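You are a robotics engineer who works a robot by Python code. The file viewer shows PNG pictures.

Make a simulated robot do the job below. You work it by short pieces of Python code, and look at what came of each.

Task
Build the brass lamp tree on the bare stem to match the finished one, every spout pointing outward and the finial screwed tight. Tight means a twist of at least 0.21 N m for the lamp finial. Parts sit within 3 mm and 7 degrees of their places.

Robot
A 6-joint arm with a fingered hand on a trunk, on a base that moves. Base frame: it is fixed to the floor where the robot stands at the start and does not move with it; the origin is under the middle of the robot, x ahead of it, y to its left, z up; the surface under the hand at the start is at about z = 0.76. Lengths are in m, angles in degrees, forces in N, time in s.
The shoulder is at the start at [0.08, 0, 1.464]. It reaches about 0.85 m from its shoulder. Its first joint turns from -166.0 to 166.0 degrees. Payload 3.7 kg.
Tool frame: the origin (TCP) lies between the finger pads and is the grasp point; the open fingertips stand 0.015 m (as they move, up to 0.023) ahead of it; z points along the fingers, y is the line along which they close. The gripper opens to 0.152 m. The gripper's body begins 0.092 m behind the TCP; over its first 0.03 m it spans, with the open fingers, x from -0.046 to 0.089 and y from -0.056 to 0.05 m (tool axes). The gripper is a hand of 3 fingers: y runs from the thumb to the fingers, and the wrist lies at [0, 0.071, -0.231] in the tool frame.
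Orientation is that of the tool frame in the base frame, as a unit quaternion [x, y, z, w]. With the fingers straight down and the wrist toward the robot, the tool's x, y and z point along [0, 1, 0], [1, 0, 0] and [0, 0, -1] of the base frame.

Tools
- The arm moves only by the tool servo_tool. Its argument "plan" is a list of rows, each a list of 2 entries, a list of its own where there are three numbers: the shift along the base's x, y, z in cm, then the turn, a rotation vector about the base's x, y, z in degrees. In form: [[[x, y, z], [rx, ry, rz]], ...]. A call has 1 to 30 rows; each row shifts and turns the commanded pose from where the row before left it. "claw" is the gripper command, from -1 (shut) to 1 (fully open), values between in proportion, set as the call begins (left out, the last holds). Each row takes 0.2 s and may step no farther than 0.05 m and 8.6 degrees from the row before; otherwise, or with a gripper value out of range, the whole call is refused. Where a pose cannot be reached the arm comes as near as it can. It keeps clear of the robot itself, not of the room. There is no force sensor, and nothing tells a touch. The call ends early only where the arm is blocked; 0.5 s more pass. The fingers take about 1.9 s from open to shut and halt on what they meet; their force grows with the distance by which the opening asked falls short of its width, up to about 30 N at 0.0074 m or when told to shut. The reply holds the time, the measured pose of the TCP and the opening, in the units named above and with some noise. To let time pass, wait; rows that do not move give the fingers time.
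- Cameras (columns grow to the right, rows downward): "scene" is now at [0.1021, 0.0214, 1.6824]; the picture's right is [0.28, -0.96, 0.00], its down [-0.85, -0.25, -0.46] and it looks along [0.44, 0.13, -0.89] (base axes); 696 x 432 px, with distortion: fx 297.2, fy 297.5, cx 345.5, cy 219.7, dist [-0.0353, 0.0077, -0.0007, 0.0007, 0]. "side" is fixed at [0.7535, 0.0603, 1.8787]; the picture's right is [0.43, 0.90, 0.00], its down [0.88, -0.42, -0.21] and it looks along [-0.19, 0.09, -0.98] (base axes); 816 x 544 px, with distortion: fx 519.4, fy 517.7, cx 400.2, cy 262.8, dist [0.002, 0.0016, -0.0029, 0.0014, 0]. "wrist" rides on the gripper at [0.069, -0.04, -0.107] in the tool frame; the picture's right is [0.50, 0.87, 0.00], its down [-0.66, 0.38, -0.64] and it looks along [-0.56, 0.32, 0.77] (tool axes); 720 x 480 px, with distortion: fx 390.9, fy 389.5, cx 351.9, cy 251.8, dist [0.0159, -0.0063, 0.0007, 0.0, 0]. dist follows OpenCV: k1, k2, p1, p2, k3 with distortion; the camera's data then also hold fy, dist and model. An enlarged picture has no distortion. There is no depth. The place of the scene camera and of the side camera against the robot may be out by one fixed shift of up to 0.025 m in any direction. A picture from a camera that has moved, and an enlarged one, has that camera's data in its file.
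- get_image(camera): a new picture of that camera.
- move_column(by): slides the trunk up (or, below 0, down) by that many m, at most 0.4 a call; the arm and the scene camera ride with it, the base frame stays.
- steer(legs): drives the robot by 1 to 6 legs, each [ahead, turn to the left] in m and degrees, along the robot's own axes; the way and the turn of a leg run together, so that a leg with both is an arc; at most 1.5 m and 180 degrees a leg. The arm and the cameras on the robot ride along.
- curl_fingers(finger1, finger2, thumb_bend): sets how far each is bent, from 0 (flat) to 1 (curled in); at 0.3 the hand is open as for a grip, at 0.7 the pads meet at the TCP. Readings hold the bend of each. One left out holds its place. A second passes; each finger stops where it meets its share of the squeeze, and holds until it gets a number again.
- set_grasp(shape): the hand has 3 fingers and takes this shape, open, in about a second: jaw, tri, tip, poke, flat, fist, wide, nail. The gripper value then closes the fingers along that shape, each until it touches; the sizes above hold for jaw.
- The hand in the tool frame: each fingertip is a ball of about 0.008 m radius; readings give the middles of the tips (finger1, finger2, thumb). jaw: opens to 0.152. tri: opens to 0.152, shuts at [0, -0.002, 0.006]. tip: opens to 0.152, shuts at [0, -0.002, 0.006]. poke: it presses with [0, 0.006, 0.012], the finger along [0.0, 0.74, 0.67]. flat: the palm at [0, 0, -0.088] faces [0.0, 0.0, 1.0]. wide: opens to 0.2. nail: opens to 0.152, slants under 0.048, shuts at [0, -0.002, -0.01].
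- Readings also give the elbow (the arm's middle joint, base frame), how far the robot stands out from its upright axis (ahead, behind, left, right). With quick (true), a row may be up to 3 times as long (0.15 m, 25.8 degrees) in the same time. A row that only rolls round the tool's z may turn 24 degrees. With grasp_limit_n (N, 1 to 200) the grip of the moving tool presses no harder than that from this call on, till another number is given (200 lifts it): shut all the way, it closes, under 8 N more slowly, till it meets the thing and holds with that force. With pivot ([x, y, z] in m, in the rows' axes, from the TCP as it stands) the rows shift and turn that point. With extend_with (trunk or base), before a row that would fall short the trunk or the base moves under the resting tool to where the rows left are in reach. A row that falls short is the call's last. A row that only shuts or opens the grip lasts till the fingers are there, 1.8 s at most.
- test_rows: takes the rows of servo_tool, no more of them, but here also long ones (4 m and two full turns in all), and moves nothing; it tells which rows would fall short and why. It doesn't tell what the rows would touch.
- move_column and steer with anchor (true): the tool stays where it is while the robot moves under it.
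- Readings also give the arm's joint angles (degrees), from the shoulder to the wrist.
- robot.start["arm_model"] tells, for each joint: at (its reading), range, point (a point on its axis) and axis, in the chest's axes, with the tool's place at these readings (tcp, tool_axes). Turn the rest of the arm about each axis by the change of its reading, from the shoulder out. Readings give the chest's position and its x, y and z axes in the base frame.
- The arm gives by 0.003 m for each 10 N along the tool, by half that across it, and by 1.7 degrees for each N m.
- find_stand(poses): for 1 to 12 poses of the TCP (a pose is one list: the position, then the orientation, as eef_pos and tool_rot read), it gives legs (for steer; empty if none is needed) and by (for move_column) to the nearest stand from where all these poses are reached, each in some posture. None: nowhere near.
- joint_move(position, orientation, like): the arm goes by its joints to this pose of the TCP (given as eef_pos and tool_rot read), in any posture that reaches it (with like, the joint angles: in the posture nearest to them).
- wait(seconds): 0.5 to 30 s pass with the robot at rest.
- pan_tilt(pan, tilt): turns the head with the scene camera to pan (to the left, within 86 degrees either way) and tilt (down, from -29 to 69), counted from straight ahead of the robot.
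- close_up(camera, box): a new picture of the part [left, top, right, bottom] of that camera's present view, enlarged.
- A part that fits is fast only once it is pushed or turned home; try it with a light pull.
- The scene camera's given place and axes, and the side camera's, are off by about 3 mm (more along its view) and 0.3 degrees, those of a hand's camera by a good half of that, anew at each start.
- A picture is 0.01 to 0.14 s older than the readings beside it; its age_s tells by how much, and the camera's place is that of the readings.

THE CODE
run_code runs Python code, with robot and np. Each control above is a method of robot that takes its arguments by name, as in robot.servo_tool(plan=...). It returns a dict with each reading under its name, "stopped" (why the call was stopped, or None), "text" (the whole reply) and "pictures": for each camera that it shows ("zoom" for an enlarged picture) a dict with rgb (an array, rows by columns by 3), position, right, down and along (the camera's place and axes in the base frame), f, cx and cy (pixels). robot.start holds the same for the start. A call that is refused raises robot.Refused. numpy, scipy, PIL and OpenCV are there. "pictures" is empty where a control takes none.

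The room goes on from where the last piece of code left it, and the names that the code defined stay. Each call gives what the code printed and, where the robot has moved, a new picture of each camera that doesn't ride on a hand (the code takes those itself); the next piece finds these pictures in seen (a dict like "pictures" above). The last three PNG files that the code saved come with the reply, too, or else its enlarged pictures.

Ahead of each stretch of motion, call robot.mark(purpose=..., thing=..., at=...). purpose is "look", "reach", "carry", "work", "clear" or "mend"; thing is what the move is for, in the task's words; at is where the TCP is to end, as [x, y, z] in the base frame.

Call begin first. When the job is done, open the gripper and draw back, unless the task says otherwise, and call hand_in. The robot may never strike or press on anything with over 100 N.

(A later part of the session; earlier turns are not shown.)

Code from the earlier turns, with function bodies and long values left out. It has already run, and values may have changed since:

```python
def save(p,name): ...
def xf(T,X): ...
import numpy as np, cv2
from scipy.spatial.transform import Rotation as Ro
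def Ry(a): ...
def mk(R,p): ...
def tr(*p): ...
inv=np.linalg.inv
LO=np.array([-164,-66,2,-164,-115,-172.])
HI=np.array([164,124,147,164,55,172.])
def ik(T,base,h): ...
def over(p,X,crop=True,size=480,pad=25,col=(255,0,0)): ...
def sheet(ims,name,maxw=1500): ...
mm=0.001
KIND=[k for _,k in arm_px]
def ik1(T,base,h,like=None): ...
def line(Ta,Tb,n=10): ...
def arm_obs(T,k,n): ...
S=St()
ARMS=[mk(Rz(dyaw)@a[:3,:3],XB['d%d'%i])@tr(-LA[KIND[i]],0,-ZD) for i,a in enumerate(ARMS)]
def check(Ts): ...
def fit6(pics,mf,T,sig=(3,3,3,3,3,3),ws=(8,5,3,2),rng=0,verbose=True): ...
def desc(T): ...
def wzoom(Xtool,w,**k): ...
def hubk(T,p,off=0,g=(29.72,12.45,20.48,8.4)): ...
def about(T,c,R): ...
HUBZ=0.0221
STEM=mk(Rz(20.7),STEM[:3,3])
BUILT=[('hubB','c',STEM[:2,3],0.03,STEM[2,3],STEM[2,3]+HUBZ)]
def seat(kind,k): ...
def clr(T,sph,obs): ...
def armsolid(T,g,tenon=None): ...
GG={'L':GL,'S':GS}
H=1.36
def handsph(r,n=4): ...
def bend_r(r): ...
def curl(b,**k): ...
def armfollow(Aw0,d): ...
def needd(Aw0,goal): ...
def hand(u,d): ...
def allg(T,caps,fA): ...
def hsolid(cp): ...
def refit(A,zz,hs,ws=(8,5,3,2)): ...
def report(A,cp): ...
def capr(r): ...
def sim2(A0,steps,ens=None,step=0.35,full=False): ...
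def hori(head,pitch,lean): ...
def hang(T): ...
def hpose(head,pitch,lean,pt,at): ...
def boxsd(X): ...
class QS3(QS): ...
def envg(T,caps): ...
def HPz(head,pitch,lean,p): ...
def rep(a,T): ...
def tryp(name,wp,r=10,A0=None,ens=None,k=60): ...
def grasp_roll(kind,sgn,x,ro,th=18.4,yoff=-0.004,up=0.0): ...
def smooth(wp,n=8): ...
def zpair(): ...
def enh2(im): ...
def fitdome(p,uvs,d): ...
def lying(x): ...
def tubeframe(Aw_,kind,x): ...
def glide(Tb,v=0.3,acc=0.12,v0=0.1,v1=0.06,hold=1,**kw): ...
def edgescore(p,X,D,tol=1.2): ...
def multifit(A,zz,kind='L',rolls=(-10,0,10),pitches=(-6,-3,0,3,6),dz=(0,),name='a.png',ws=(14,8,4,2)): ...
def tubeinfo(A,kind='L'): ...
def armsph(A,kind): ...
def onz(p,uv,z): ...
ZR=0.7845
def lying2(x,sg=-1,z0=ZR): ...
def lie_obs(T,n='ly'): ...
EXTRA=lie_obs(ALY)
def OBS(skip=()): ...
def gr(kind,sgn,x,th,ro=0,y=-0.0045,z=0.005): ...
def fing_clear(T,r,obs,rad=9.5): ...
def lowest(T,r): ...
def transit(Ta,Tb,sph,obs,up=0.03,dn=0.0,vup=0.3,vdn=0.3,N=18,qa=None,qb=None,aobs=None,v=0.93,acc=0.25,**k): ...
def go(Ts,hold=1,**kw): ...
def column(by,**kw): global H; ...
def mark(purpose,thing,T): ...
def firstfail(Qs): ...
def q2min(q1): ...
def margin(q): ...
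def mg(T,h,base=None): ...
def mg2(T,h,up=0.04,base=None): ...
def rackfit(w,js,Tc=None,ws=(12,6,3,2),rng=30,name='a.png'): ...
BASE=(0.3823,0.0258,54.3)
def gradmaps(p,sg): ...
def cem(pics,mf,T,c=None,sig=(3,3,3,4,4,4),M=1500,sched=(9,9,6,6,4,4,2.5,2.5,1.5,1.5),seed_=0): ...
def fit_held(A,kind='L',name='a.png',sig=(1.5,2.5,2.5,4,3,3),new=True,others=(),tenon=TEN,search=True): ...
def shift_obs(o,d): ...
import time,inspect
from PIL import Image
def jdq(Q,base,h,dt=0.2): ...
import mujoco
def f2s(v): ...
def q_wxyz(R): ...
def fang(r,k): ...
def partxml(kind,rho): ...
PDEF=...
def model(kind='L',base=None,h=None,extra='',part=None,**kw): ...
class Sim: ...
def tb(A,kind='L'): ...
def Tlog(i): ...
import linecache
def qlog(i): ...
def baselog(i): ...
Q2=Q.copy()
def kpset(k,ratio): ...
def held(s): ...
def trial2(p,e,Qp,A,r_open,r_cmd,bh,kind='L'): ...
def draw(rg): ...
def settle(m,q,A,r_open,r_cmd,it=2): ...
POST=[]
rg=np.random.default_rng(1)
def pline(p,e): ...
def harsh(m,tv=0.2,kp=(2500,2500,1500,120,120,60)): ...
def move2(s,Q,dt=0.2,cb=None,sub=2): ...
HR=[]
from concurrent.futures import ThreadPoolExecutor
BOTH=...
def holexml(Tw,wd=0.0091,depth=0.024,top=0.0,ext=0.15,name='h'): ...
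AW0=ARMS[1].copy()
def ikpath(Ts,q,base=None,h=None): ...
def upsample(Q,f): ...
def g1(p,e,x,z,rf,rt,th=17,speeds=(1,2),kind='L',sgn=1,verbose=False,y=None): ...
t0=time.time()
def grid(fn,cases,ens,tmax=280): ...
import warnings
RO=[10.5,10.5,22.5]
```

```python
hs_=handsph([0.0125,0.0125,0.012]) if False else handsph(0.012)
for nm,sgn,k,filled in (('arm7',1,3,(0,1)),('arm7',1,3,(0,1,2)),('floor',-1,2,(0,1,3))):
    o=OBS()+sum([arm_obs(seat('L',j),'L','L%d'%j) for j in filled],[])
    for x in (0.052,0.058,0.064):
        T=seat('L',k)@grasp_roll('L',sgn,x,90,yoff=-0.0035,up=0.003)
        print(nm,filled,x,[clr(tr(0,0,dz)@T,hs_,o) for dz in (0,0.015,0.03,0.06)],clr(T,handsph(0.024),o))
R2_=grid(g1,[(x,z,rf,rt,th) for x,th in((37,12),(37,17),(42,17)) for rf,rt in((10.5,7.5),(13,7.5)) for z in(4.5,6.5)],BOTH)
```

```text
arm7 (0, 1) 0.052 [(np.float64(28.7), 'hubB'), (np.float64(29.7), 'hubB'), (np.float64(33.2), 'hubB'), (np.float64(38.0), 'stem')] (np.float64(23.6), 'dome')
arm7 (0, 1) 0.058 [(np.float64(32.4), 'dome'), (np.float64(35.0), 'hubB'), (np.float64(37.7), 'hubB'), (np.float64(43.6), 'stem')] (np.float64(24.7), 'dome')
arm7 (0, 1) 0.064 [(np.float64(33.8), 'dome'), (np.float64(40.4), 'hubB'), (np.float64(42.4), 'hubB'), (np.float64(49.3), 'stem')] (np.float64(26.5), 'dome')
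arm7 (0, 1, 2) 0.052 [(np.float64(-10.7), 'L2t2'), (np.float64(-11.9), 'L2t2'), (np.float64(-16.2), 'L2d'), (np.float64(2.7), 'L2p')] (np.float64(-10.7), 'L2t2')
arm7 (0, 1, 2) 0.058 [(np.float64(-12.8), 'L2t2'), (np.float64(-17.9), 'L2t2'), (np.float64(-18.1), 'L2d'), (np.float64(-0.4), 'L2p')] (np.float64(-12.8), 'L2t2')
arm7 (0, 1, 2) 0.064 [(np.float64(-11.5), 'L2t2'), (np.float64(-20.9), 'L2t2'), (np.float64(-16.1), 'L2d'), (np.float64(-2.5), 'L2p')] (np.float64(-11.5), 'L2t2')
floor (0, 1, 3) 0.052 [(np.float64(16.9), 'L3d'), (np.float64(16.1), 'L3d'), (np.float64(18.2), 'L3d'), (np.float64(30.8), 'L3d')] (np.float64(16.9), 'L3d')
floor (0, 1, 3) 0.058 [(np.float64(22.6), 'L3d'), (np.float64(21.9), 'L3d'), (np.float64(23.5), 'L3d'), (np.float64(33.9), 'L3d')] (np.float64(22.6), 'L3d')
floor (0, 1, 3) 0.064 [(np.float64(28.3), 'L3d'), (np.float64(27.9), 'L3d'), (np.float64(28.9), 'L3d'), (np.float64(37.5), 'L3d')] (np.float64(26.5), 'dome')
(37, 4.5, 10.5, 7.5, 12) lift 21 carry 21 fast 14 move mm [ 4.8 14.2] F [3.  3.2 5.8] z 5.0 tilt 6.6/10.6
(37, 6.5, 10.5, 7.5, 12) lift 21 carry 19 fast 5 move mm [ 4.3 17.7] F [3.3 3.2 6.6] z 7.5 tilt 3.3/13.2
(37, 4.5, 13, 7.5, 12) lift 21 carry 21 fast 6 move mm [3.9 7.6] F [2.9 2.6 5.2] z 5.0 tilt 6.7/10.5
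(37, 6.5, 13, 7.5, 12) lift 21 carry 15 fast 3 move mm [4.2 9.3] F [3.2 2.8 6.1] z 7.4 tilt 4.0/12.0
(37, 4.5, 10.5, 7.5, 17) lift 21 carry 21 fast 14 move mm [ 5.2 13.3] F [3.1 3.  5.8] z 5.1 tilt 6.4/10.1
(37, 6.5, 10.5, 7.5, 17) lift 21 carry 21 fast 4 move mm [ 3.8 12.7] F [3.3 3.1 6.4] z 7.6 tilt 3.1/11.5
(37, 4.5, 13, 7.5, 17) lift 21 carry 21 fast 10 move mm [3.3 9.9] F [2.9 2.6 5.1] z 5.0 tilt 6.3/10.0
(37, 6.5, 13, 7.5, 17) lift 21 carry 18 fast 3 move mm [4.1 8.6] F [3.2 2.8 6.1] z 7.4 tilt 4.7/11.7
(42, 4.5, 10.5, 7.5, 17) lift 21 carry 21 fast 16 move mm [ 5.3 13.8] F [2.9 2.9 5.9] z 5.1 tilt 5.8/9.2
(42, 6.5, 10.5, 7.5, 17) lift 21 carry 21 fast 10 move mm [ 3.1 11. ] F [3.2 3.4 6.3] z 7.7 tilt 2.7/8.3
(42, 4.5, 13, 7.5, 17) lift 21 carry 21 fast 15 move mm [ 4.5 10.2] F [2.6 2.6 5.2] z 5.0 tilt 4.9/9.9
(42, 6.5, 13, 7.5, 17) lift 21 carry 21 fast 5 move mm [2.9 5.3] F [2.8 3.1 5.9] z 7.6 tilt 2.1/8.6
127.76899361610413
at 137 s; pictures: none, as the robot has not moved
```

```python
TENV=[[sx*a,sy*a,z] for a,z in((0.004,0),(0.004,-0.0183),(0.0026,-0.0198)) for sx in(1,-1) for sy in(1,-1)]
_model0=model
def model(kind='L',base=None,h=None,extra='',part=None,mum=0.4,**kw):
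    p=dict(PDEF,**kw);px=part or partxml(kind,p['rho']).replace('<geom name="ten" type="box" pos="0 0 -0.0099" size="0.004 0.004 0.0099"','<geom name="ten" type="mesh" mesh="ten"')
    old=mujoco.MjModel.from_xml_string
    src_=inspect.getsource(_model0)
    return _model1(kind,base,h,extra,px,mum,**kw)
exec(inspect.getsource(_model0).replace("def model(kind='L',base=None,h=None,extra='',part=None,**kw):","def _model1(kind,base,h,extra,part,mum,**kw):").replace('<worldbody>','<asset><mesh name="ten" vertex="{f2s(TENV)}"/></asset><worldbody>').replace('friction="0.4 0.002 0.0001"','friction="{mum} 0.002 0.0001"'))
def relpose(Sw,Aw): 
    R_=inv(Sw)@Aw;return np.r_[R_[:3,3]*1000,Ro.from_matrix(R_[:3,:3]).as_rotvec(degrees=True)]
def ins(p,e,bias=2,err=(0,0,0,0,0),over_=2,x=48,k=1,mum=0.5,verbose=False,G=None,kind='L',rf=10.5,rt=7.5,wd=0.0084,z=4.5):
    Sw=seat(kind,k);G=gr(kind,1,x*mm,14,0,y=-0.0075,z=(z+e['dz'])*mm) if G is None else G
    A0=tr(0,0,0.03)@Sw;Tg=A0@G;q=ik1(Tg,BASE,H);m=model(kind,extra=holexml(Sw,wd=wd,depth=0.022,ext=0.005),mum=mum,**p);harsh(m,0.03)
    s=Sim(m,q,[rf,rf,19.8],Aw=A0);m.opt.gravity[2]=0;s.close([rf,rf,rt],0.3,n=10);m.opt.gravity[2]=-9.81;s.step(0.3)
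    if not held(s): return np.full(8,np.nan)
    A=s.A();tip=xf(Sw,[0,0,-0.0198])[0]
    goal=Sw@tr(err[0]*mm,err[1]*mm,0)@about(np.eye(4),np.array([0,0,-0.0198]),Ro.from_rotvec([err[2],-bias+err[3],err[4]],degrees=True).as_matrix())
    Tf=goal@inv(A);Tv=Sw@tr(err[0]*mm,err[1]*mm,0)@Ro2([err[2],err[3],err[4]])@inv(A)
    Ts_=line(Tg,tr(0,0,0.024)@Tf,4)+[tr(0,0,z_*mm)@Tf for z_ in (21,18,15,11,7,3)]+line(tr(0,0,0.003)@Tf,tr(0,0,-over_*mm)@Tv,2)[1:]
    move2(s,ikpath(Ts_,q),cb=(lambda i,s:print(i,relpose(Sw,s.bT('part')).round(1),s.forces()[:,0].round(1))) if verbose else None);s.step(0.3);r1=relpose(Sw,s.bT('part'));h1=held(s)
    s.close([rf,rf,24],0.5,n=10);s.step(0.3);r2=relpose(Sw,s.bT('part'))
    return np.r_[r1[2],h1,r2]
def Ro2(v): return mk(Ro.from_rotvec(v,degrees=True).as_matrix(),[0,0,0])
print(ins(*BOTH[4],verbose=True).round(1))
rg=np.random.default_rng(3);errs=[rg.normal(0,[0.5,0.5,1.2,1.0,1.0]) for _ in BOTH]
for bias in (-2,0,2,4):
  for mum in (0.4,0.9):
    with ThreadPoolExecutor(2) as ex: r=np.array(list(ex.map(lambda a:ins(a[0][0],a[0][1],bias,a[1],mum=mum),zip(BOTH,errs))))
    print(bias,mum,'depth left held',r[:,0].round(0),'after release',r[:,4].round(0))
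```

```text
Traceback (most recent call last):
  File "code214", line 24, in <module>
    print(ins(*BOTH[4],verbose=True).round(1))
          ~~~^^^^^^^^^^^^^^^^^^^^^^^
  File "code214", line 20, in ins
    move2(s,ikpath(Ts_,q),cb=(lambda i,s:print(i,relpose(Sw,s.bT('part')).round(1),s.forces()[:,0].round(1))) if verbose else None);s.step(0.3);r1=relpose(Sw,s.bT('part'));h1=held(s)
            ~~~~~~^^^^^^^
  File "code209", line 14, in ikpath
    for T in Ts: q=ik1(T,BASE if base is None else base,H if h is None else h,q);out.append(q)
                   ~~~^^^^^^^^^^^^^^^^^^^^^^^^^^^^^^^^^^^^^^^^^^^^^^^^^^^^^^^^^^
RuntimeError: out of reach 0.638
at 137 s; pictures: none, as the robot has not moved
```

```python
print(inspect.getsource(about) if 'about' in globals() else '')
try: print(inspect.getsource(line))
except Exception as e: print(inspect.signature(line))
print(len(line(np.eye(4),tr(0,0,0.01),4)))
print(desc(seat('L',1)@gr('L',1,0.048,14,0,y=-0.0075,z=0.0045)),mg(seat('L',1)@gr('L',1,0.048,14,0,y=-0.0075,z=0.0045),H))
```

```text
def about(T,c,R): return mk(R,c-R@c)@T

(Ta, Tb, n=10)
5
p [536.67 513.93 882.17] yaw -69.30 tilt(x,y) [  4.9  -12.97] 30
at 137 s; pictures: none, as the robot has not moved
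```

```python
p,e=BOTH[4];Sw=seat('L',1);G=gr('L',1,0.048,14,0,y=-0.0075,z=(4.5+e['dz'])*mm);A0=tr(0,0,0.03)@Sw;Tg=A0@G;q=ik1(Tg,BASE,H);print(q,ik(Tg,BASE,H))
m=model('L',extra=holexml(Sw,wd=0.0084,depth=0.022,ext=0.005),mum=0.5,**p);harsh(m,0.03);s=Sim(m,q,[10.5,10.5,19.8],Aw=A0);print(desc(s.tool()),desc(Tg),tb(s.A()))
m.opt.gravity[2]=0
for i in range(5): s.close([10.5,10.5,19.8-(i+1)*2.46],0.06,n=2);print(tb(s.A()),s.forces()[:,0].round(1))
m.opt.gravity[2]=-9.81;s.step(0.3);print(tb(s.A()),s.forces()[:,0].round(1),desc(s.bT('part')))
```

```text
[ -32.8993   27.7287   61.419   -41.7993  -84.4104 -116.1579] ([array([ -32.8993,   27.7287,   61.419 ,  -41.7993,  -84.4104, -116.1579]), array([-32.8993,  27.7287,  61.419 , 138.2007,  84.4104,  63.8421])], np.float64(0.5555871997768446))
p [536.9  513.98 911.63] yaw -69.30 tilt(x,y) [  4.9  -12.96] p [536.72 513.8  911.63] yaw -69.30 tilt(x,y) [  4.9  -12.97] [-7.3, 5.1, -7.3, 4.0, -7.3, 2.8, 20.3]
[-7.3, 5.0, -7.3, 3.9, -7.2, 2.7, 20.4] [0.  0.  0.1]
[-6.7, 4.6, -5.9, 3.5, -5.1, 2.3, 20.4] [1.5 0.6 2.7]
[-5.2, 4.1, -4.7, 2.8, -4.3, 1.6, 20.3] [2.  2.5 4.3]
[-3.9, 3.4, -3.7, 2.1, -3.5, 0.7, 20.1] [2.9 3.6 6.4]
[-2.8, 2.7, -2.8, 1.3, -2.7, -0.2, 20.0] [3.5 4.5 7.9]
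[-2.5, 2.1, -2.4, 0.5, -2.3, -1.0, 19.9] [3.  4.1 6.8] p [579.11 483.59 908.85] yaw 126.24 tilt(x,y) [-40.84 -23.1 ]
at 137 s; pictures: none, as the robot has not moved
```

```python
def ins(p,e,bias=2,err=(0,0,0,0,0),over_=2,x=48,mum=0.5,verbose=False,kind='L',rf=10.5,rt=7.5,wd=0.0084,z=4.5,th=17):
    Sw=AW0@tr(0,0.07,0.03);y=(rf+1.6)/2-14
    Tg=AW0@gr(kind,1,x*mm,th,0,y=y*mm,z=(z+e['dz'])*mm);q=ik1(Tg,BASE,H,Q2[0])
    m=model(kind,extra=holexml(AW0,top=-0.0005)+holexml(Sw,wd=wd,depth=0.022,ext=0.005,name='h2'),mum=mum,**p);harsh(m,0.03)
    s=Sim(m,q,[rf,rf,-y+13],Aw=AW0);s.step(0.1);s.close([rf,rf,rt],0.5,n=10,Fmax=30);s.step(0.2)
    Ts_=[tr(0,0,z_)@Tg for z_ in (0,0.002,0.006,0.012,0.02,0.03,0.045,0.056)];Th_=Sw@inv(AW0)@tr(0,0,0.032)@Tg;Ts_+=line(Ts_[-1],Th_,7)[1:];Qp=ikpath(Ts_,q);move2(s,Qp);s.step(0.3)
    if not held(s): return np.full(8,np.nan)
    A=s.A();goal=Sw@tr(err[0]*mm,err[1]*mm,0)@about(np.eye(4),np.array([0,0,-0.0198]),Ro.from_rotvec([err[2],-bias+err[3],err[4]],degrees=True).as_matrix())
    if verbose: print('hover',relpose(Sw,s.bT('part')).round(1),tb(A))
    Tf=goal@inv(A);Tv=Sw@tr(err[0]*mm,err[1]*mm,0)@Ro2([err[2],err[3],err[4]])@inv(A)
    Ts_=line(Th_,tr(0,0,0.023)@Tf,4)+[tr(0,0,z_*mm)@Tf for z_ in (21,18,15,11,7,3)]+line(tr(0,0,0.003)@Tf,tr(0,0,-over_*mm)@Tv,2)[1:]
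    try: Qp=ikpath(Ts_,Qp[-1])
    except RuntimeError: return np.full(8,np.nan)
    move2(s,Qp,cb=(lambda i,s:print(i,relpose(Sw,s.bT('part')).round(1),s.forces()[:,0].round(1))) if verbose else None);s.step(0.3);r1=relpose(Sw,s.bT('part'));h1=held(s)
    s.close([rf,rf,24],0.5,n=10);s.step(0.3);r2=relpose(Sw,s.bT('part'))
    return np.r_[r1[2],h1,r2]
print(ins(*BOTH[4],verbose=True).round(1))
for bias in (-2,0,2,4):
  for mum in (0.4,0.9):
    with ThreadPoolExecutor(2) as ex: r=np.array(list(ex.map(lambda a:ins(a[0][0],a[0][1],bias,a[1],mum=mum),zip(BOTH,errs if 'errs' in globals() else [np.random.default_rng(i).normal(0,[0.5,0.5,1.2,1.0,1.0]) for i in range(21)]))))
    print(bias,mum,'left held',r[:,0].round(0).tolist(),'\n      after release',r[:,4].round(0).tolist())
```

```text
[nan nan nan nan nan nan nan nan]
-2 0.4 left held [8.0, 0.0, -0.0, 13.0, 20.0, 17.0, 14.0, -0.0, 17.0, 16.0, 16.0, 4.0, 11.0, 10.0, -0.0, 17.0, 11.0, 9.0, 4.0, 6.0, 10.0] 
      after release [8.0, 2.0, 1.0, 13.0, -1487.0, -1033.0, 14.0, 0.0, -1205.0, -1330.0, -1138.0, 5.0, 11.0, 11.0, 1.0, -1301.0, 12.0, 10.0, 5.0, 6.0, 11.0]
-2 0.9 left held [nan, 4.0, nan, nan, nan, 17.0, nan, -0.0, nan, nan, nan, nan, 17.0, 12.0, nan, nan, 17.0, nan, 11.0, nan, nan] 
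      after release [nan, 5.0, nan, nan, nan, -1358.0, nan, 0.0, nan, nan, nan, nan, -1358.0, 12.0, nan, nan, -302.0, nan, 12.0, nan, nan]
0 0.4 left held [0.0, 0.0, -0.0, 4.0, 18.0, 19.0, 13.0, -0.0, 17.0, 17.0, 16.0, 0.0, 3.0, 1.0, 0.0, 17.0, 16.0, 0.0, 16.0, 16.0, 16.0] 
      after release [0.0, 2.0, 1.0, 4.0, -1525.0, -850.0, 13.0, 0.0, -1282.0, -1304.0, -1169.0, 0.0, 3.0, 1.0, 1.0, -1455.0, -1039.0, 0.0, -1186.0, -1399.0, -1211.0]
0 0.9 left held [nan, 15.0, nan, nan, nan, 19.0, nan, 16.0, nan, nan, nan, nan, 19.0, 5.0, nan, nan, 17.0, nan, 16.0, nan, nan] 
      after release [nan, 15.0, nan, nan, nan, -343.0, nan, -295.0, nan, nan, nan, nan, -344.0, 5.0, nan, nan, -339.0, nan, -1130.0, nan, nan]
2 0.4 left held [0.0, 1.0, -0.0, 2.0, 18.0, 19.0, 13.0, -0.0, 17.0, 19.0, 16.0, 0.0, 0.0, 0.0, 0.0, 17.0, 17.0, 0.0, 16.0, 16.0, 17.0] 
      after release [0.0, 2.0, 1.0, 2.0, -1322.0, -785.0, 13.0, 0.0, -1213.0, -875.0, -1109.0, 0.0, 0.0, 0.0, 2.0, -1251.0, -772.0, 0.0, -1204.0, -1357.0, -1184.0]
2 0.9 left held [nan, 15.0, nan, nan, nan, 19.0, nan, 17.0, nan, nan, nan, nan, 19.0, -0.0, nan, nan, 22.0, nan, 16.0, nan, nan] 
      after release [nan, -25.0, nan, nan, nan, -347.0, nan, -303.0, nan, nan, nan, nan, -265.0, 0.0, nan, nan, -347.0, nan, -1123.0, nan, nan]
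4 0.4 left held [0.0, 2.0, 1.0, 4.0, 20.0, 19.0, 13.0, 17.0, 20.0, 20.0, 16.0, 0.0, 17.0, 1.0, 2.0, 18.0, 17.0, 3.0, 17.0, 17.0, 17.0] 
      after release [0.0, 3.0, 2.0, 4.0, -1242.0, -777.0, 13.0, -750.0, -1055.0, -881.0, -1227.0, 0.0, -686.0, 1.0, 2.0, -1283.0, -749.0, 3.0, -1156.0, -1302.0, -1183.0]
4 0.9 left held [nan, 18.0, nan, nan, nan, 19.0, nan, 17.0, nan, nan, nan, nan, 19.0, 7.0, nan, nan, 21.0, nan, 16.0, nan, nan] 
      after release [nan, -1408.0, nan, nan, nan, -344.0, nan, -261.0, nan, nan, nan, nan, -1412.0, 7.0, nan, nan, -336.0, nan, -1134.0, nan, nan]
at 137 s; pictures: none, as the robot has not moved
```

```python
errs=[np.random.default_rng(i).normal(0,[0.5,0.5,1.2,1.0,1.0]) for i in range(21)]
for i in (5,8,6):
    print(i,pline(*BOTH[i]),errs[i].round(1));print(ins(*BOTH[i],2,errs[i],mum=0.4,verbose=True).round(1))
```

```text
5 mu 1.37 tau 0.010 d 0.98 imp  1 cd 6 m 142 k 1.5 rad 7.4 dz 0.8 z0 (1, 1, 0.5, 0.25) [-0.4 -0.7 -0.3  0.4  1.1]
hover [-0.5 -0.4 31.  -6.6  1.1  2.4] [-4.4, 7.9, -4.5, 7.2, -4.5, 6.5, 19.9]
0 [-0.5 -0.3 28.7 -5.   0.5  1.9] [4.4 4.6 9.1]
1 [-0.7 -0.3 26.7 -3.6 -0.1  1.4] [4.4 4.6 9.1]
2 [-0.9 -0.4 24.7 -2.3 -0.7  1.1] [4.4 4.6 9.1]
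3 [-1.  -0.5 22.7 -1.1 -1.3  0.8] [4.4 4.5 9.2]
4 [-1.2 -0.7 20.8 -1.3 -1.3  0.9] [4.4 4.5 9.2]
5 [-0.8 -0.5 19.  -2.   0.4  0.4] [4.9 4.1 9.1]
6 [ 0.3 -0.3 18.9 -2.8  4.   0.1] [5.5 3.7 8.9]
7 [ 1.5 -0.3 18.9 -2.2  8.8  0.2] [4.9 3.9 8.6]
8 [-3.7  0.  20.4  1.  13.3  0.8] [3.1 4.1 8.4]
9 [-3.5  0.4 19.5  0.2 16.5  0.3] [2.9 4.2 8.2]
10 [-3.   0.8 19.3  0.3 19.9 -0.2] [2.7 4.1 8.1]
11 [-2.4  1.1 19.   0.2 23.1 -0.5] [2.5 4.1 7.9]
[  19.2    1.  -228.4   -9.2 -785.1    4.7   88.2   -2.8]
8 mu 1.01 tau 0.020 d 0.99 imp 50 cd 3 m 137 k 1.1 rad 8.2 dz 0.3 z1 (1, 1, 1, 1) [-0.9 -0.7 -1.6 -0.4 -2.3]
hover [-0.3 -0.1 31.8 -6.4  0.5  2.4] [-4.2, 5.9, -4.3, 5.4, -4.3, 4.9, 20.2]
0 [-0.5  0.1 29.1 -5.1 -0.3  0.9] [3.3 3.3 6.8]
1 [-1.   0.2 26.8 -3.9 -1.  -0.4] [3.3 3.3 6.8]
2 [-1.3  0.3 24.6 -2.6 -1.8 -1.6] [3.3 3.3 6.8]
3 [-1.6  0.4 22.3 -1.4 -2.5 -2.9] [3.3 3.3 6.9]
4 [-1.7  0.2 20.5 -1.5 -2.4 -2.6] [3.3 3.4 6.8]
5 [-1.  -0.  19.1 -1.1 -0.3 -2.2] [3.2 3.6 6.7]
6 [ 0.  -0.5 18.9  0.6  3.2 -1.1] [2.8 4.2 6.3]
7 [ 1.3 -0.8 18.7  1.8  7.7 -0.3] [2.1 4.7 5.7]
8 [ 2.5  0.  18.3 -0.7 11.4 -1.7] [1.8 4.3 4.9]
9 [ 3.5  0.8 17.9 -3.1 14.8 -2.8] [1.7 3.9 4.1]
10 [ 4.5  0.6 17.5 -2.5 17.9 -2.9] [1.3 3.8 3.9]
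11 [ 5.4  0.6 17.1 -2.6 20.9 -3.2] [1.2 3.7 3.6]
[   17.1     1.     -7.8   -25.4 -1212.8   -35.3  -150.    -61.7]
6 mu 1.17 tau 0.020 d 0.99 imp 50 cd 3 m 149 k 1.6 rad 8.2 dz -1.1 z0 (1, 1, 0.5, 0.25) [ 0.5  0.9 -3.1 -0.1  1. ]
hover [-0.6  0.3 31.9 -6.1  1.   1.8] [-4.5, 5.0, -4.4, 4.3, -4.4, 3.7, 20.3]
0 [-0.4  0.9 29.4 -5.3  0.2  1.5] [4.4 4.7 9.2]
1 [-0.4  1.4 27.1 -4.5 -0.6  1.2] [4.4 4.6 9.2]
2 [-0.3  1.8 24.8 -3.7 -1.4  1. ] [4.4 4.6 9.2]
3 [-0.2  2.3 22.5 -2.9 -2.2  0.7] [4.4 4.6 9.2]
4 [-0.2  2.2 20.6 -2.9 -2.1  0.8] [4.4 4.6 9.2]
5 [-0.3  1.2 18.1 -3.6 -1.6  1.7] [4.4 5.1 9.1]
6 [-0.4  1.  15.5 -3.6 -1.2  1.9] [4.2 5.1 9.2]
7 [ 0.7  0.7 14.6 -2.4  2.7  2.3] [3.6 5.8 8.8]
8 [ 1.8  0.8 14.2 -2.9  6.7  1.8] [3.1 6.1 8.1]
9 [ 2.8  1.6 13.9 -5.6 10.3  0.6] [2.5 5.3 7.2]
10 [ 3.6  1.5 13.5 -5.3 13.5  0.5] [1.9 5.5 6.7]
11 [ 4.4  1.4 13.1 -4.9 16.6  0.5] [1.5 5.7 6.3]
[13.2  1.   4.   0.3 13.2 -1.6 14.8  0.1]
at 137 s; pictures: none, as the robot has not moved
```

```python
HUBT=STEM@tr(0,0,HUBZ);Ti=inv(S.cmd);w=robot.get_image(camera='wrist')['pictures']['wrist']
zs_=wzoom(xf(Ti@seat('L',2),np.array([[-.008,-.008,0],[.008,.008,0],[-.008,.008,0],[.008,-.008,0]])),w)
zh_=wzoom(xf(Ti@HUBT,np.array([[-.03,-.03,0],[.0,.03,0],[-.03,.03,0],[.0,-.03,0]])),w)
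H1,sd=fit6([zh_,zs_],hubk,Ti@HUBT,sig=(3,3,3,1,1,1.5),rng=20);print(desc(S.cmd@H1),desc(HUBT),sd.round(2))
Image.fromarray(zs_['rgb']).resize((1440,960),Image.LANCZOS).save('a.png');sheet([over(p,hubk(H1,p)[0],crop=False,size=480) for p in(zh_,zs_)],'b.png')
```

```text
fit ['79/194 med 0.40', '49/194 med 0.44']
p [571.27 452.17 859.88] yaw 20.93 tilt(x,y) [1.09 0.29] p [568.28 451.48 860.62] yaw 20.70 tilt(x,y) [0. 0.] [0.02 0.08 0.33 0.41 0.45 0.1 ]
at 137 s; pictures: a.png, b.png
```

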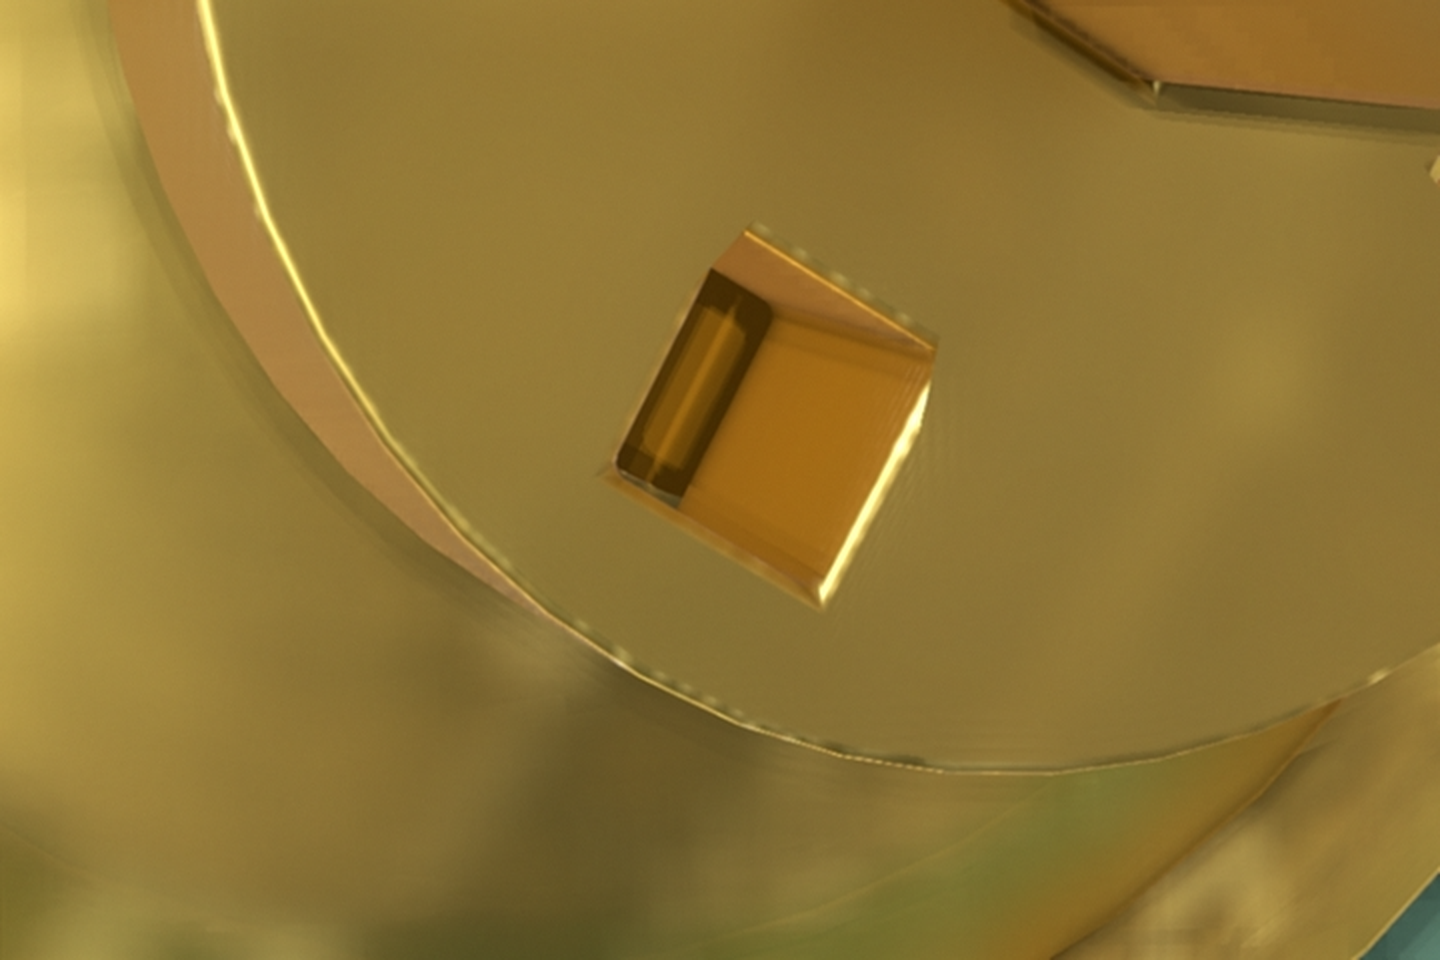

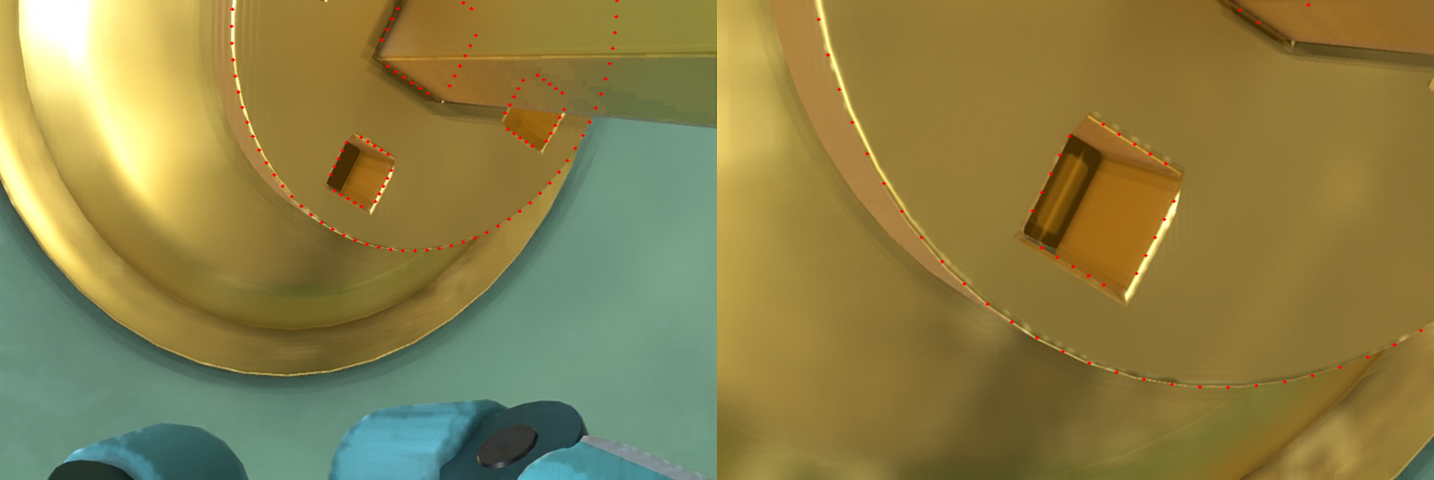

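```python
import copy
HUBD=S.cmd@H1
def hoverstate(p,e,x=48,mum=0.4,kind='L',rf=10.5,rt=7.5,wd=0.0085,z=4.5,th=17):
    Sw=AW0@tr(0,0.07,0.03);y=(rf+1.6)/2-14
    Tg=AW0@gr(kind,1,x*mm,th,0,y=y*mm,z=(z+e['dz'])*mm);q=ik1(Tg,BASE,H,Q2[0])
    m=model(kind,extra=holexml(AW0,top=-0.0005)+holexml(Sw,wd=wd,depth=0.022,ext=0.005,name='h2'),mum=mum,**p);harsh(m,0.03)
    s=Sim(m,q,[rf,rf,-y+13],Aw=AW0);s.step(0.1);s.close([rf,rf,rt],0.5,n=10,Fmax=30);s.step(0.2)
    Ts_=[tr(0,0,z_)@Tg for z_ in (0,0.002,0.006,0.012,0.02,0.03,0.045,0.056)];Th_=Sw@inv(AW0)@tr(0,0,0.032)@Tg;Ts_+=line(Ts_[-1],Th_,7)[1:];Qp=ikpath(Ts_,q);move2(s,Qp);s.step(0.3)
    if not held(s) or np.abs(relpose(Sw,s.bT('part'))[3:]).max()>20: return None
    s.Sw=Sw;s.Tc=Th_;s.rf=rf;s.kind=kind;return s
def clone(s): c=copy.copy(s);c.d=copy.copy(s.d);c.r=s.r.copy();return c
TIP=np.array([0,0,-0.0198])
def node(Sw,A,depth,beta,ex,hb,err=np.zeros(5)):
    """hand pose: arm tip at depth (mm), arm tilted disc-high by beta, hand turned as for a tilt hb"""
    E_=tr(err[0]*mm,err[1]*mm,0)@about(np.eye(4),TIP,Ro.from_rotvec(err[2:],degrees=True).as_matrix())
    Aw=Sw@tr(ex*mm,0,(19.8-depth)*mm)@E_@about(np.eye(4),TIP,Ry(-beta));c=xf(Aw@inv(A),[0,-0.003,0.005])[0]
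    return about(Aw@inv(A),c,Ro.from_rotvec(-Sw[:3,1]*(hb-beta),degrees=True).as_matrix())
def inspath(Sw,A,v,err=np.zeros(5)):
    b0,e0,d1,d2,b2,e2,g2,b3,e3,ov=v
    N=[node(Sw,A,-2,b0,e0,b0,err),node(Sw,A,d1,b0,e0,b0,err),node(Sw,A,d2,b2,e2,b0+g2,err),node(Sw,A,19.8+ov,b3,e3,b0+g2,err)]
    return N[0],line(N[0],N[1],3)[1:]+line(N[1],N[2],4)[1:]+line(N[2],N[3],6)[1:]
def runins(s0,v,err,verbose=False,rel=True):
    s=clone(s0);A=s.A();T0_,Ts_=inspath(s.Sw,A,v,err);Qp=ikpath(line(s.Tc,T0_,3),s.q);move2(s,Qp);s.step(0.1)
    A=s.A();T1_,Ts_=inspath(s.Sw,A,v,err);Qp=ikpath([T0_,T1_]+Ts_,s.q)
    move2(s,Qp,cb=(lambda i,s:print(i,relpose(s.Sw,s.bT('part')).round(1),s.forces()[:,0].round(1))) if verbose else None);s.step(0.15);return relpose(s.Sw,s.bT('part'))[2] if held(s) else 25
ENS3=BOTH[:12]+[(p,e) for p,e,o in POST[120:132]]
with ThreadPoolExecutor(2) as ex: HS=[s for s in ex.map(lambda a:hoverstate(*a[1],mum=(0.25,0.4,0.45)[a[0]%3]),enumerate(ENS3)) if s]
print(len(HS))
def evalins(v,seed_=0,sg=(0.35,0.35,1.0,0.8,0.8),HS_=None):
    HS_=HS_ or HS;rg=np.random.default_rng(seed_);E_=rg.normal(0,sg,(len(HS_),5))
    with ThreadPoolExecutor(2) as ex: return np.array(list(ex.map(lambda a:runins(a[0],v,a[1]),zip(HS_,E_))))
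t0=time.time()
for v in ([0,0,3,6,0,0,0,0,0,1],[2,0.3,3,6,1,0.3,3,0,0,1],[6,0.3,3,5,0,0,0,0,0,1],[6,0.3,3,5,0,0,6,0,0,1],[10,0.3,3,5,0,0,4,0,0,1],[1,0.2,0,3,0,0,10,0,0,1]):
    r=evalins(v);print(v,r.round(0).tolist(),round(time.time()-t0))
```

```text
24
[0, 0, 3, 6, 0, 0, 0, 0, 0, 1] [0.0, -0.0, 0.0, 0.0, 0.0, 3.0, 0.0, -0.0, 16.0, 0.0, 0.0, 0.0, -0.0, 0.0, -0.0, -0.0, -0.0, -0.0, 0.0, 20.0, -0.0, 20.0, 0.0, -0.0] 3
[2, 0.3, 3, 6, 1, 0.3, 3, 0, 0, 1] [0.0, 1.0, 0.0, 0.0, 0.0, 0.0, 0.0, -0.0, 4.0, 0.0, 0.0, 0.0, 0.0, 0.0, 6.0, -0.0, 12.0, 0.0, 0.0, 20.0, 7.0, 0.0, 0.0, 0.0] 6
[6, 0.3, 3, 5, 0, 0, 0, 0, 0, 1] [0.0, 2.0, 0.0, 0.0, 4.0, 3.0, 0.0, -0.0, 12.0, 0.0, 0.0, 8.0, 0.0, 0.0, 6.0, -0.0, 12.0, 0.0, 0.0, 20.0, 9.0, 3.0, 0.0, 2.0] 10
[6, 0.3, 3, 5, 0, 0, 6, 0, 0, 1] [0.0, 9.0, 0.0, 0.0, 6.0, 6.0, 0.0, 0.0, 12.0, 0.0, 6.0, 9.0, 0.0, 8.0, 7.0, 0.0, 14.0, 0.0, 0.0, 20.0, 10.0, 3.0, 10.0, 8.0] 13
Traceback (most recent call last):
  File "code220", line 31, in evalins
    with ThreadPoolExecutor(2) as ex: return np.array(list(ex.map(lambda a:runins(a[0],v,a[1]),zip(HS_,E_))))
                                                      ~~~~^^^^^^^^^^^^^^^^^^^^^^^^^^^^^^^^^^^^^^^^^^^^^^^^^^
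  File "code220", line 31, in <lambda>
    with ThreadPoolExecutor(2) as ex: return np.array(list(ex.map(lambda a:runins(a[0],v,a[1]),zip(HS_,E_))))
                                                                           ~~~~~~^^^^^^^^^^^^^
  File "code220", line 23, in runins
    s=clone(s0);A=s.A();T0_,Ts_=inspath(s.Sw,A,v,err);Qp=ikpath(line(s.Tc,T0_,3),s.q);move2(s,Qp);s.step(0.1)
                                                         ~~~~~~^^^^^^^^^^^^^^^^^^^^^^
  File "code209", line 14, in ikpath
    for T in Ts: q=ik1(T,BASE if base is None else base,H if h is None else h,q);out.append(q)
                   ~~~^^^^^^^^^^^^^^^^^^^^^^^^^^^^^^^^^^^^^^^^^^^^^^^^^^^^^^^^^^
RuntimeError: limits [  96.    4.   86.   39. -118.   52.]
at 137 s; pictures: none, as the robot has not moved
```

```python
o=OBS(skip=('a5','rack'))
for x,th,ro in ((0.048,17,0),(0.047,17,3),(0.046,18,4),(0.045,18,6)):
    T=ARMS[5]@gr('L',1,x,th,ro,y=-0.0079,z=0.0050)
    print(x,th,ro,fing_clear(T,RO,o),fing_clear(T,[10.5,10.5,21.3],o)[2],lowest(T,RO),[ik(tr(0,0,dz)@T,BASE,H)[0][0].round(0).tolist() for dz in(0,0.035)],mg2(T,H),mg2(T,1.475))
print(LO,HI)
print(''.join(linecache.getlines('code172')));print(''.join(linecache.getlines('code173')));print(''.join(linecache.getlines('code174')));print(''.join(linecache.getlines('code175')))
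```

```text
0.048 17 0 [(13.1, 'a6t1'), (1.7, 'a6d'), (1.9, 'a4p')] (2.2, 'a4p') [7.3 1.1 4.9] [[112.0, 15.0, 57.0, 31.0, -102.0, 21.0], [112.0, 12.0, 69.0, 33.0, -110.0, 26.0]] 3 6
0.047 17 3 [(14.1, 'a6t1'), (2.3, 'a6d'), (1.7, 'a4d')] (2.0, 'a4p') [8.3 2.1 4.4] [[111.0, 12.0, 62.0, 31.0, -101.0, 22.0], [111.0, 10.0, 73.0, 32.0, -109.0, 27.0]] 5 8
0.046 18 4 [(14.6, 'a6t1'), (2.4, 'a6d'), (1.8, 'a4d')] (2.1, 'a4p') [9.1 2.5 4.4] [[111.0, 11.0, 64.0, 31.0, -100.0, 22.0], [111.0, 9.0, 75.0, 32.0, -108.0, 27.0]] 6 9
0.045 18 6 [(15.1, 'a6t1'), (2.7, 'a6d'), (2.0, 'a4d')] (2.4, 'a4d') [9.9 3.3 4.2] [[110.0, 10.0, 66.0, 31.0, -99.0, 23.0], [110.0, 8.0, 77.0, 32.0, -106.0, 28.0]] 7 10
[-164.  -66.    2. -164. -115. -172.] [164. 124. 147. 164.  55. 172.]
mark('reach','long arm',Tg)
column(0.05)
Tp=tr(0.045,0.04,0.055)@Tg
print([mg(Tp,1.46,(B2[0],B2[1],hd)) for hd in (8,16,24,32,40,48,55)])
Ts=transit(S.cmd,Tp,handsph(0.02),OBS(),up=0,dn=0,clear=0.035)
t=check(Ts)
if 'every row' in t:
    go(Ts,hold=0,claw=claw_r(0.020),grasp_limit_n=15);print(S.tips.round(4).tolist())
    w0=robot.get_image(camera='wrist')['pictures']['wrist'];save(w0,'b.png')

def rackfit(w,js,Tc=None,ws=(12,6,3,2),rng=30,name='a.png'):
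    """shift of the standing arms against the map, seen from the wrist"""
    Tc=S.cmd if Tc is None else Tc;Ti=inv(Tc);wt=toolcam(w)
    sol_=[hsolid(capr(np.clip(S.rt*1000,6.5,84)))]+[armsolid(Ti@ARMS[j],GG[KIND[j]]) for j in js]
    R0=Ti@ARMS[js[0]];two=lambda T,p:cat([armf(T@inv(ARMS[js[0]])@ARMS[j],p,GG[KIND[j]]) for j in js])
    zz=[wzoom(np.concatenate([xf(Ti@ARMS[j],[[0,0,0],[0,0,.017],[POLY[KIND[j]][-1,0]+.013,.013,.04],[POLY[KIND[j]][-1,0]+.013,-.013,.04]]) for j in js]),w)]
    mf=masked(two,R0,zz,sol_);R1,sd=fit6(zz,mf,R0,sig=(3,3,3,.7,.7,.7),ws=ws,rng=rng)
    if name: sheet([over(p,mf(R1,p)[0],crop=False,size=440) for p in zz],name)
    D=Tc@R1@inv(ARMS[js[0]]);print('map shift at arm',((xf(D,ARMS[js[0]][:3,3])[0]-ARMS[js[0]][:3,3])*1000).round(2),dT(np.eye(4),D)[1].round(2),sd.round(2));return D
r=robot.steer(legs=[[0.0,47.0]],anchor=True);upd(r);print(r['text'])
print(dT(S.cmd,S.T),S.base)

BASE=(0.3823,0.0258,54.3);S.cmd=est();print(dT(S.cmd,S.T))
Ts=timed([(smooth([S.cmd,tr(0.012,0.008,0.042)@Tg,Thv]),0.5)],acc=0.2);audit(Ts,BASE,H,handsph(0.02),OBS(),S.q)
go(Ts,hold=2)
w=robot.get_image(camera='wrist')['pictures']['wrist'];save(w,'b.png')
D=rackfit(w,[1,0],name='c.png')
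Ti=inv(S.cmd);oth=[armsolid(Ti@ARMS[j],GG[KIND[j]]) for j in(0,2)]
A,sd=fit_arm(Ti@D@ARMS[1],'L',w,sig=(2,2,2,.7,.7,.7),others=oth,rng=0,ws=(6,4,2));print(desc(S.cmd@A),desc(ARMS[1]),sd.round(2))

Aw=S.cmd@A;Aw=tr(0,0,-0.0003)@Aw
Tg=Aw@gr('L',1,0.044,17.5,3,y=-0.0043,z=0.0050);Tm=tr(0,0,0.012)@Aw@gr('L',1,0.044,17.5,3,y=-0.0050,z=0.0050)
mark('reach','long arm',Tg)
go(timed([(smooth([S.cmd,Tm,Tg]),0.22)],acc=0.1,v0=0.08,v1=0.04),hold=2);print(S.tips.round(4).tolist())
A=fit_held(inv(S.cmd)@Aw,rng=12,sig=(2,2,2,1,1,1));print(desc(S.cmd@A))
at 137 s; pictures: none, as the robot has not moved
```

```python
BF=bend_r(10.5);print(BF)
G5=gr('L',1,0.0455,18,4,y=-0.0082,z=0.0050);Tg=ARMS[5]@G5;Thv=tr(0,0,0.03)@Tg
Ts=transit(S.cmd,Thv,handsph(0.02),OBS(),up=np.array([-0.012,-0.006,0.012]),dn=0.012,clear=0.03);print(len(Ts));print([(T[:3,3]*1000).round(0).tolist() for T in Ts[::3]])
t=check(Ts)
if 'every row' in t:
    mark('reach','long arm',Tg)
    curl([BF,BF,bend_r(23)])
    go(Ts,hold=2)
    w=robot.get_image(camera='wrist')['pictures']['wrist'];save(w,'b.png');S.w=w
    D=rackfit(w,[5,6],name='c.png')
    Ti=inv(S.cmd);oth=[armsolid(Ti@ARMS[j],GG[KIND[j]]) for j in(4,6)]
    A=fit_held(Ti@D@ARMS[5],new=True,others=oth,tenon=None,sig=(1.5,1.5,1.5,1,1,1.5));print(desc(S.cmd@A),desc(ARMS[5]))
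```

```text
0.6868421052631579
rows 19 margin 6 q4min 73 q2min -14 maxdq 12 tilt 19 zmax 0.958 {'a6p': '8@19', 'a6d': '8@19', 'a5t1': '14@19', 'a5t0': '15@19', 'a4p': '21@19'}
20
[[504.0, 426.0, 910.0], [483.0, 404.0, 940.0], [558.0, 299.0, 958.0], [632.0, 182.0, 950.0], [676.0, 52.0, 932.0], [691.0, -82.0, 901.0], [687.0, -139.0, 848.0]]
test: every row is in reach
t=137.9 stop: None pos [0.5032, 0.426, 0.91] q [-27.4, -4.9, 107.2, 7.2, -65.3, 145.6] h 1.4604 w 0.0161 bend [0.68, 0.68, 0.62] r [12.1, 12.9, 23.5] z [7.6, 6.5, 6.4]
[[0.0103, 0.0063, 0.0076], [-0.0111, 0.0066, 0.0065], [0.0001, -0.0235, 0.0064]]
t=142.3 stop: None pos [0.6871, -0.1407, 0.8357] q [111.4, 9.3, 73.1, 31.9, -106.6, 25.7] h 1.4599 w 0.0161 bend [0.68, 0.68, 0.62] r [12.1, 12.9, 23.5] z [7.6, 6.5, 6.4]
   meas-cmd mm [-0.2 -1.5 -1.7] deg [ 0.01 -0.06  0.05]
  fit ['377/402 med 0.35']
map shift at arm [2.8  0.8  2.02] [ 0.34  0.1  -0.07] [0.05 0.09 0.2  0.15 0.14 0.06]
  fit ['91/101 med 0.19', '160/177 med 0.21']
tube (y,z) at x=-15,0,15: [-10.61, 32.19] [-10.59, 32.06] [-10.56, 31.92] hump x 11.6 tenon end [ 25.66 -14.22  81.95]
p [ 736.82 -127.41  786.67] yaw -176.14 tilt(x,y) [-0.34 -0.22] p [ 734.03 -128.17  784.32] yaw -176.15 tilt(x,y) [-0.24 -0.02]
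at 142 s; pictures: scene, side, b.png, c.png, a.png
```

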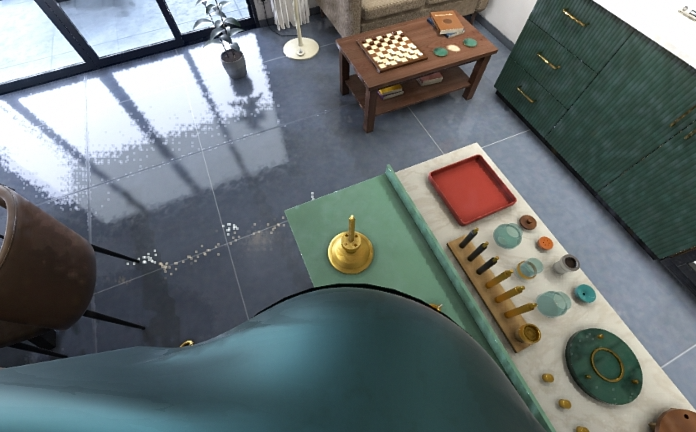

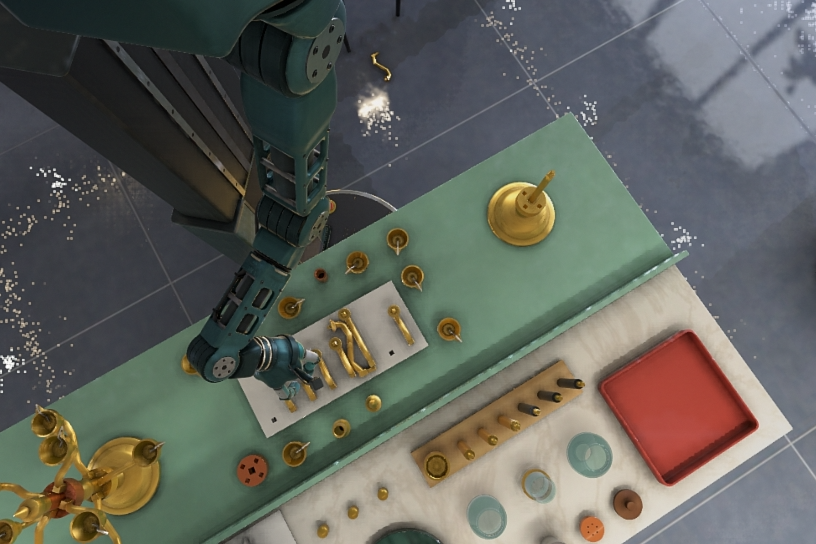

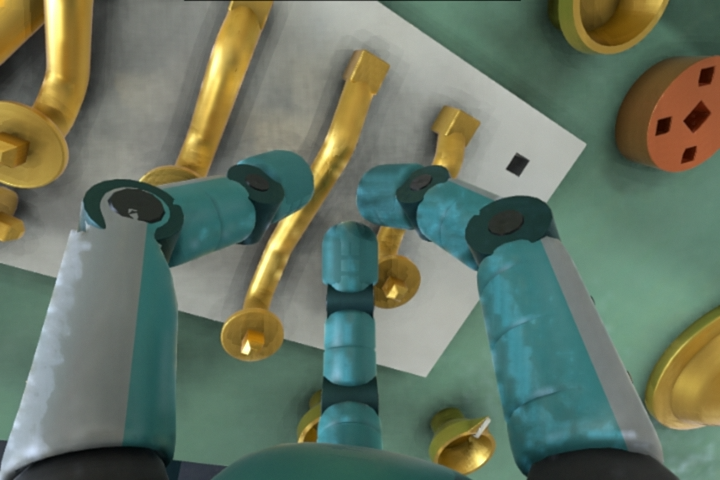

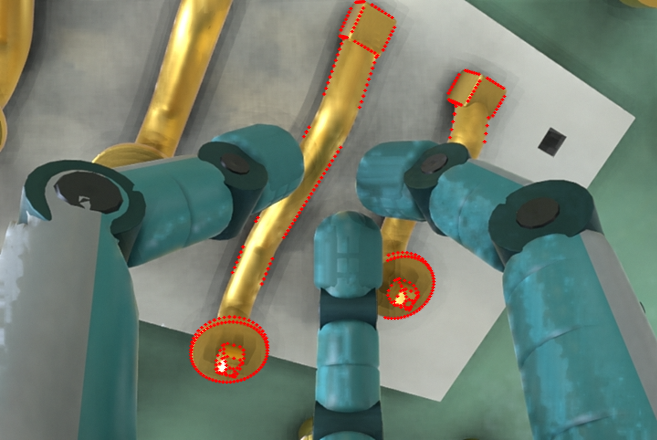

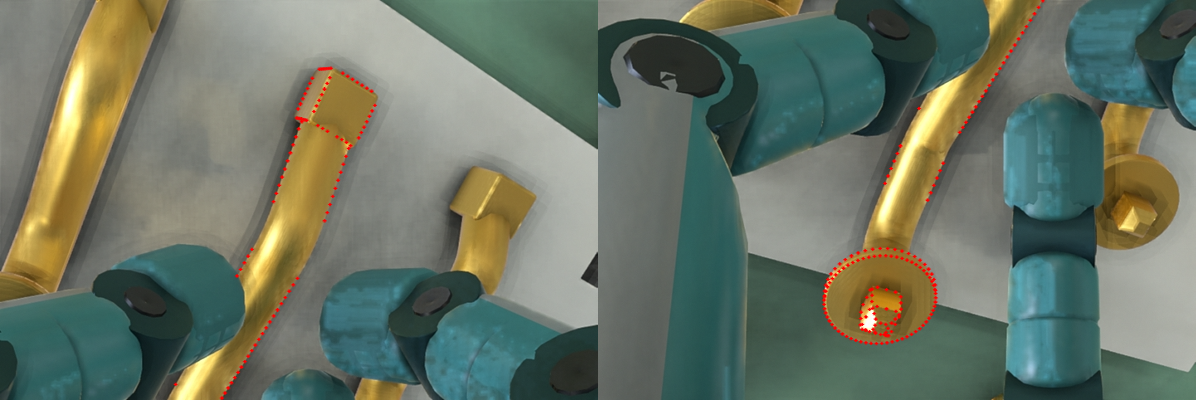

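```python
A_hov=A.copy();Aw5=S.cmd@A;w_h=S.w
zf=wzoom(np.array([[0.025,0.02,-0.005],[-0.025,0.02,-0.005],[0,-0.035,-0.005],[0,0,0.02]]),w_h)
L_=[zf]
for n in ['zk','zt','zs2','zp','zq','z3','zs3','zA2','zB2','zt_','zf_','z2_','zc_','zs_']:
    v=globals().get(n)
    if isinstance(v,dict): L_.append(v)
    elif isinstance(v,list) and isinstance(v[0],dict): L_.append(v[0])
ims=[Image.fromarray(p['rgb']).resize((480,320)) for p in L_[:15]]
im=Image.new('RGB',(1440,320*((len(ims)+2)//3)))
for i,a in enumerate(ims): im.paste(a,(480*(i%3),320*(i//3)))
im.save('a.png');Image.fromarray(zf['rgb']).resize((1440,960),Image.LANCZOS).save('b.png')
```

```text
at 142 s; pictures: a.png, b.png
```

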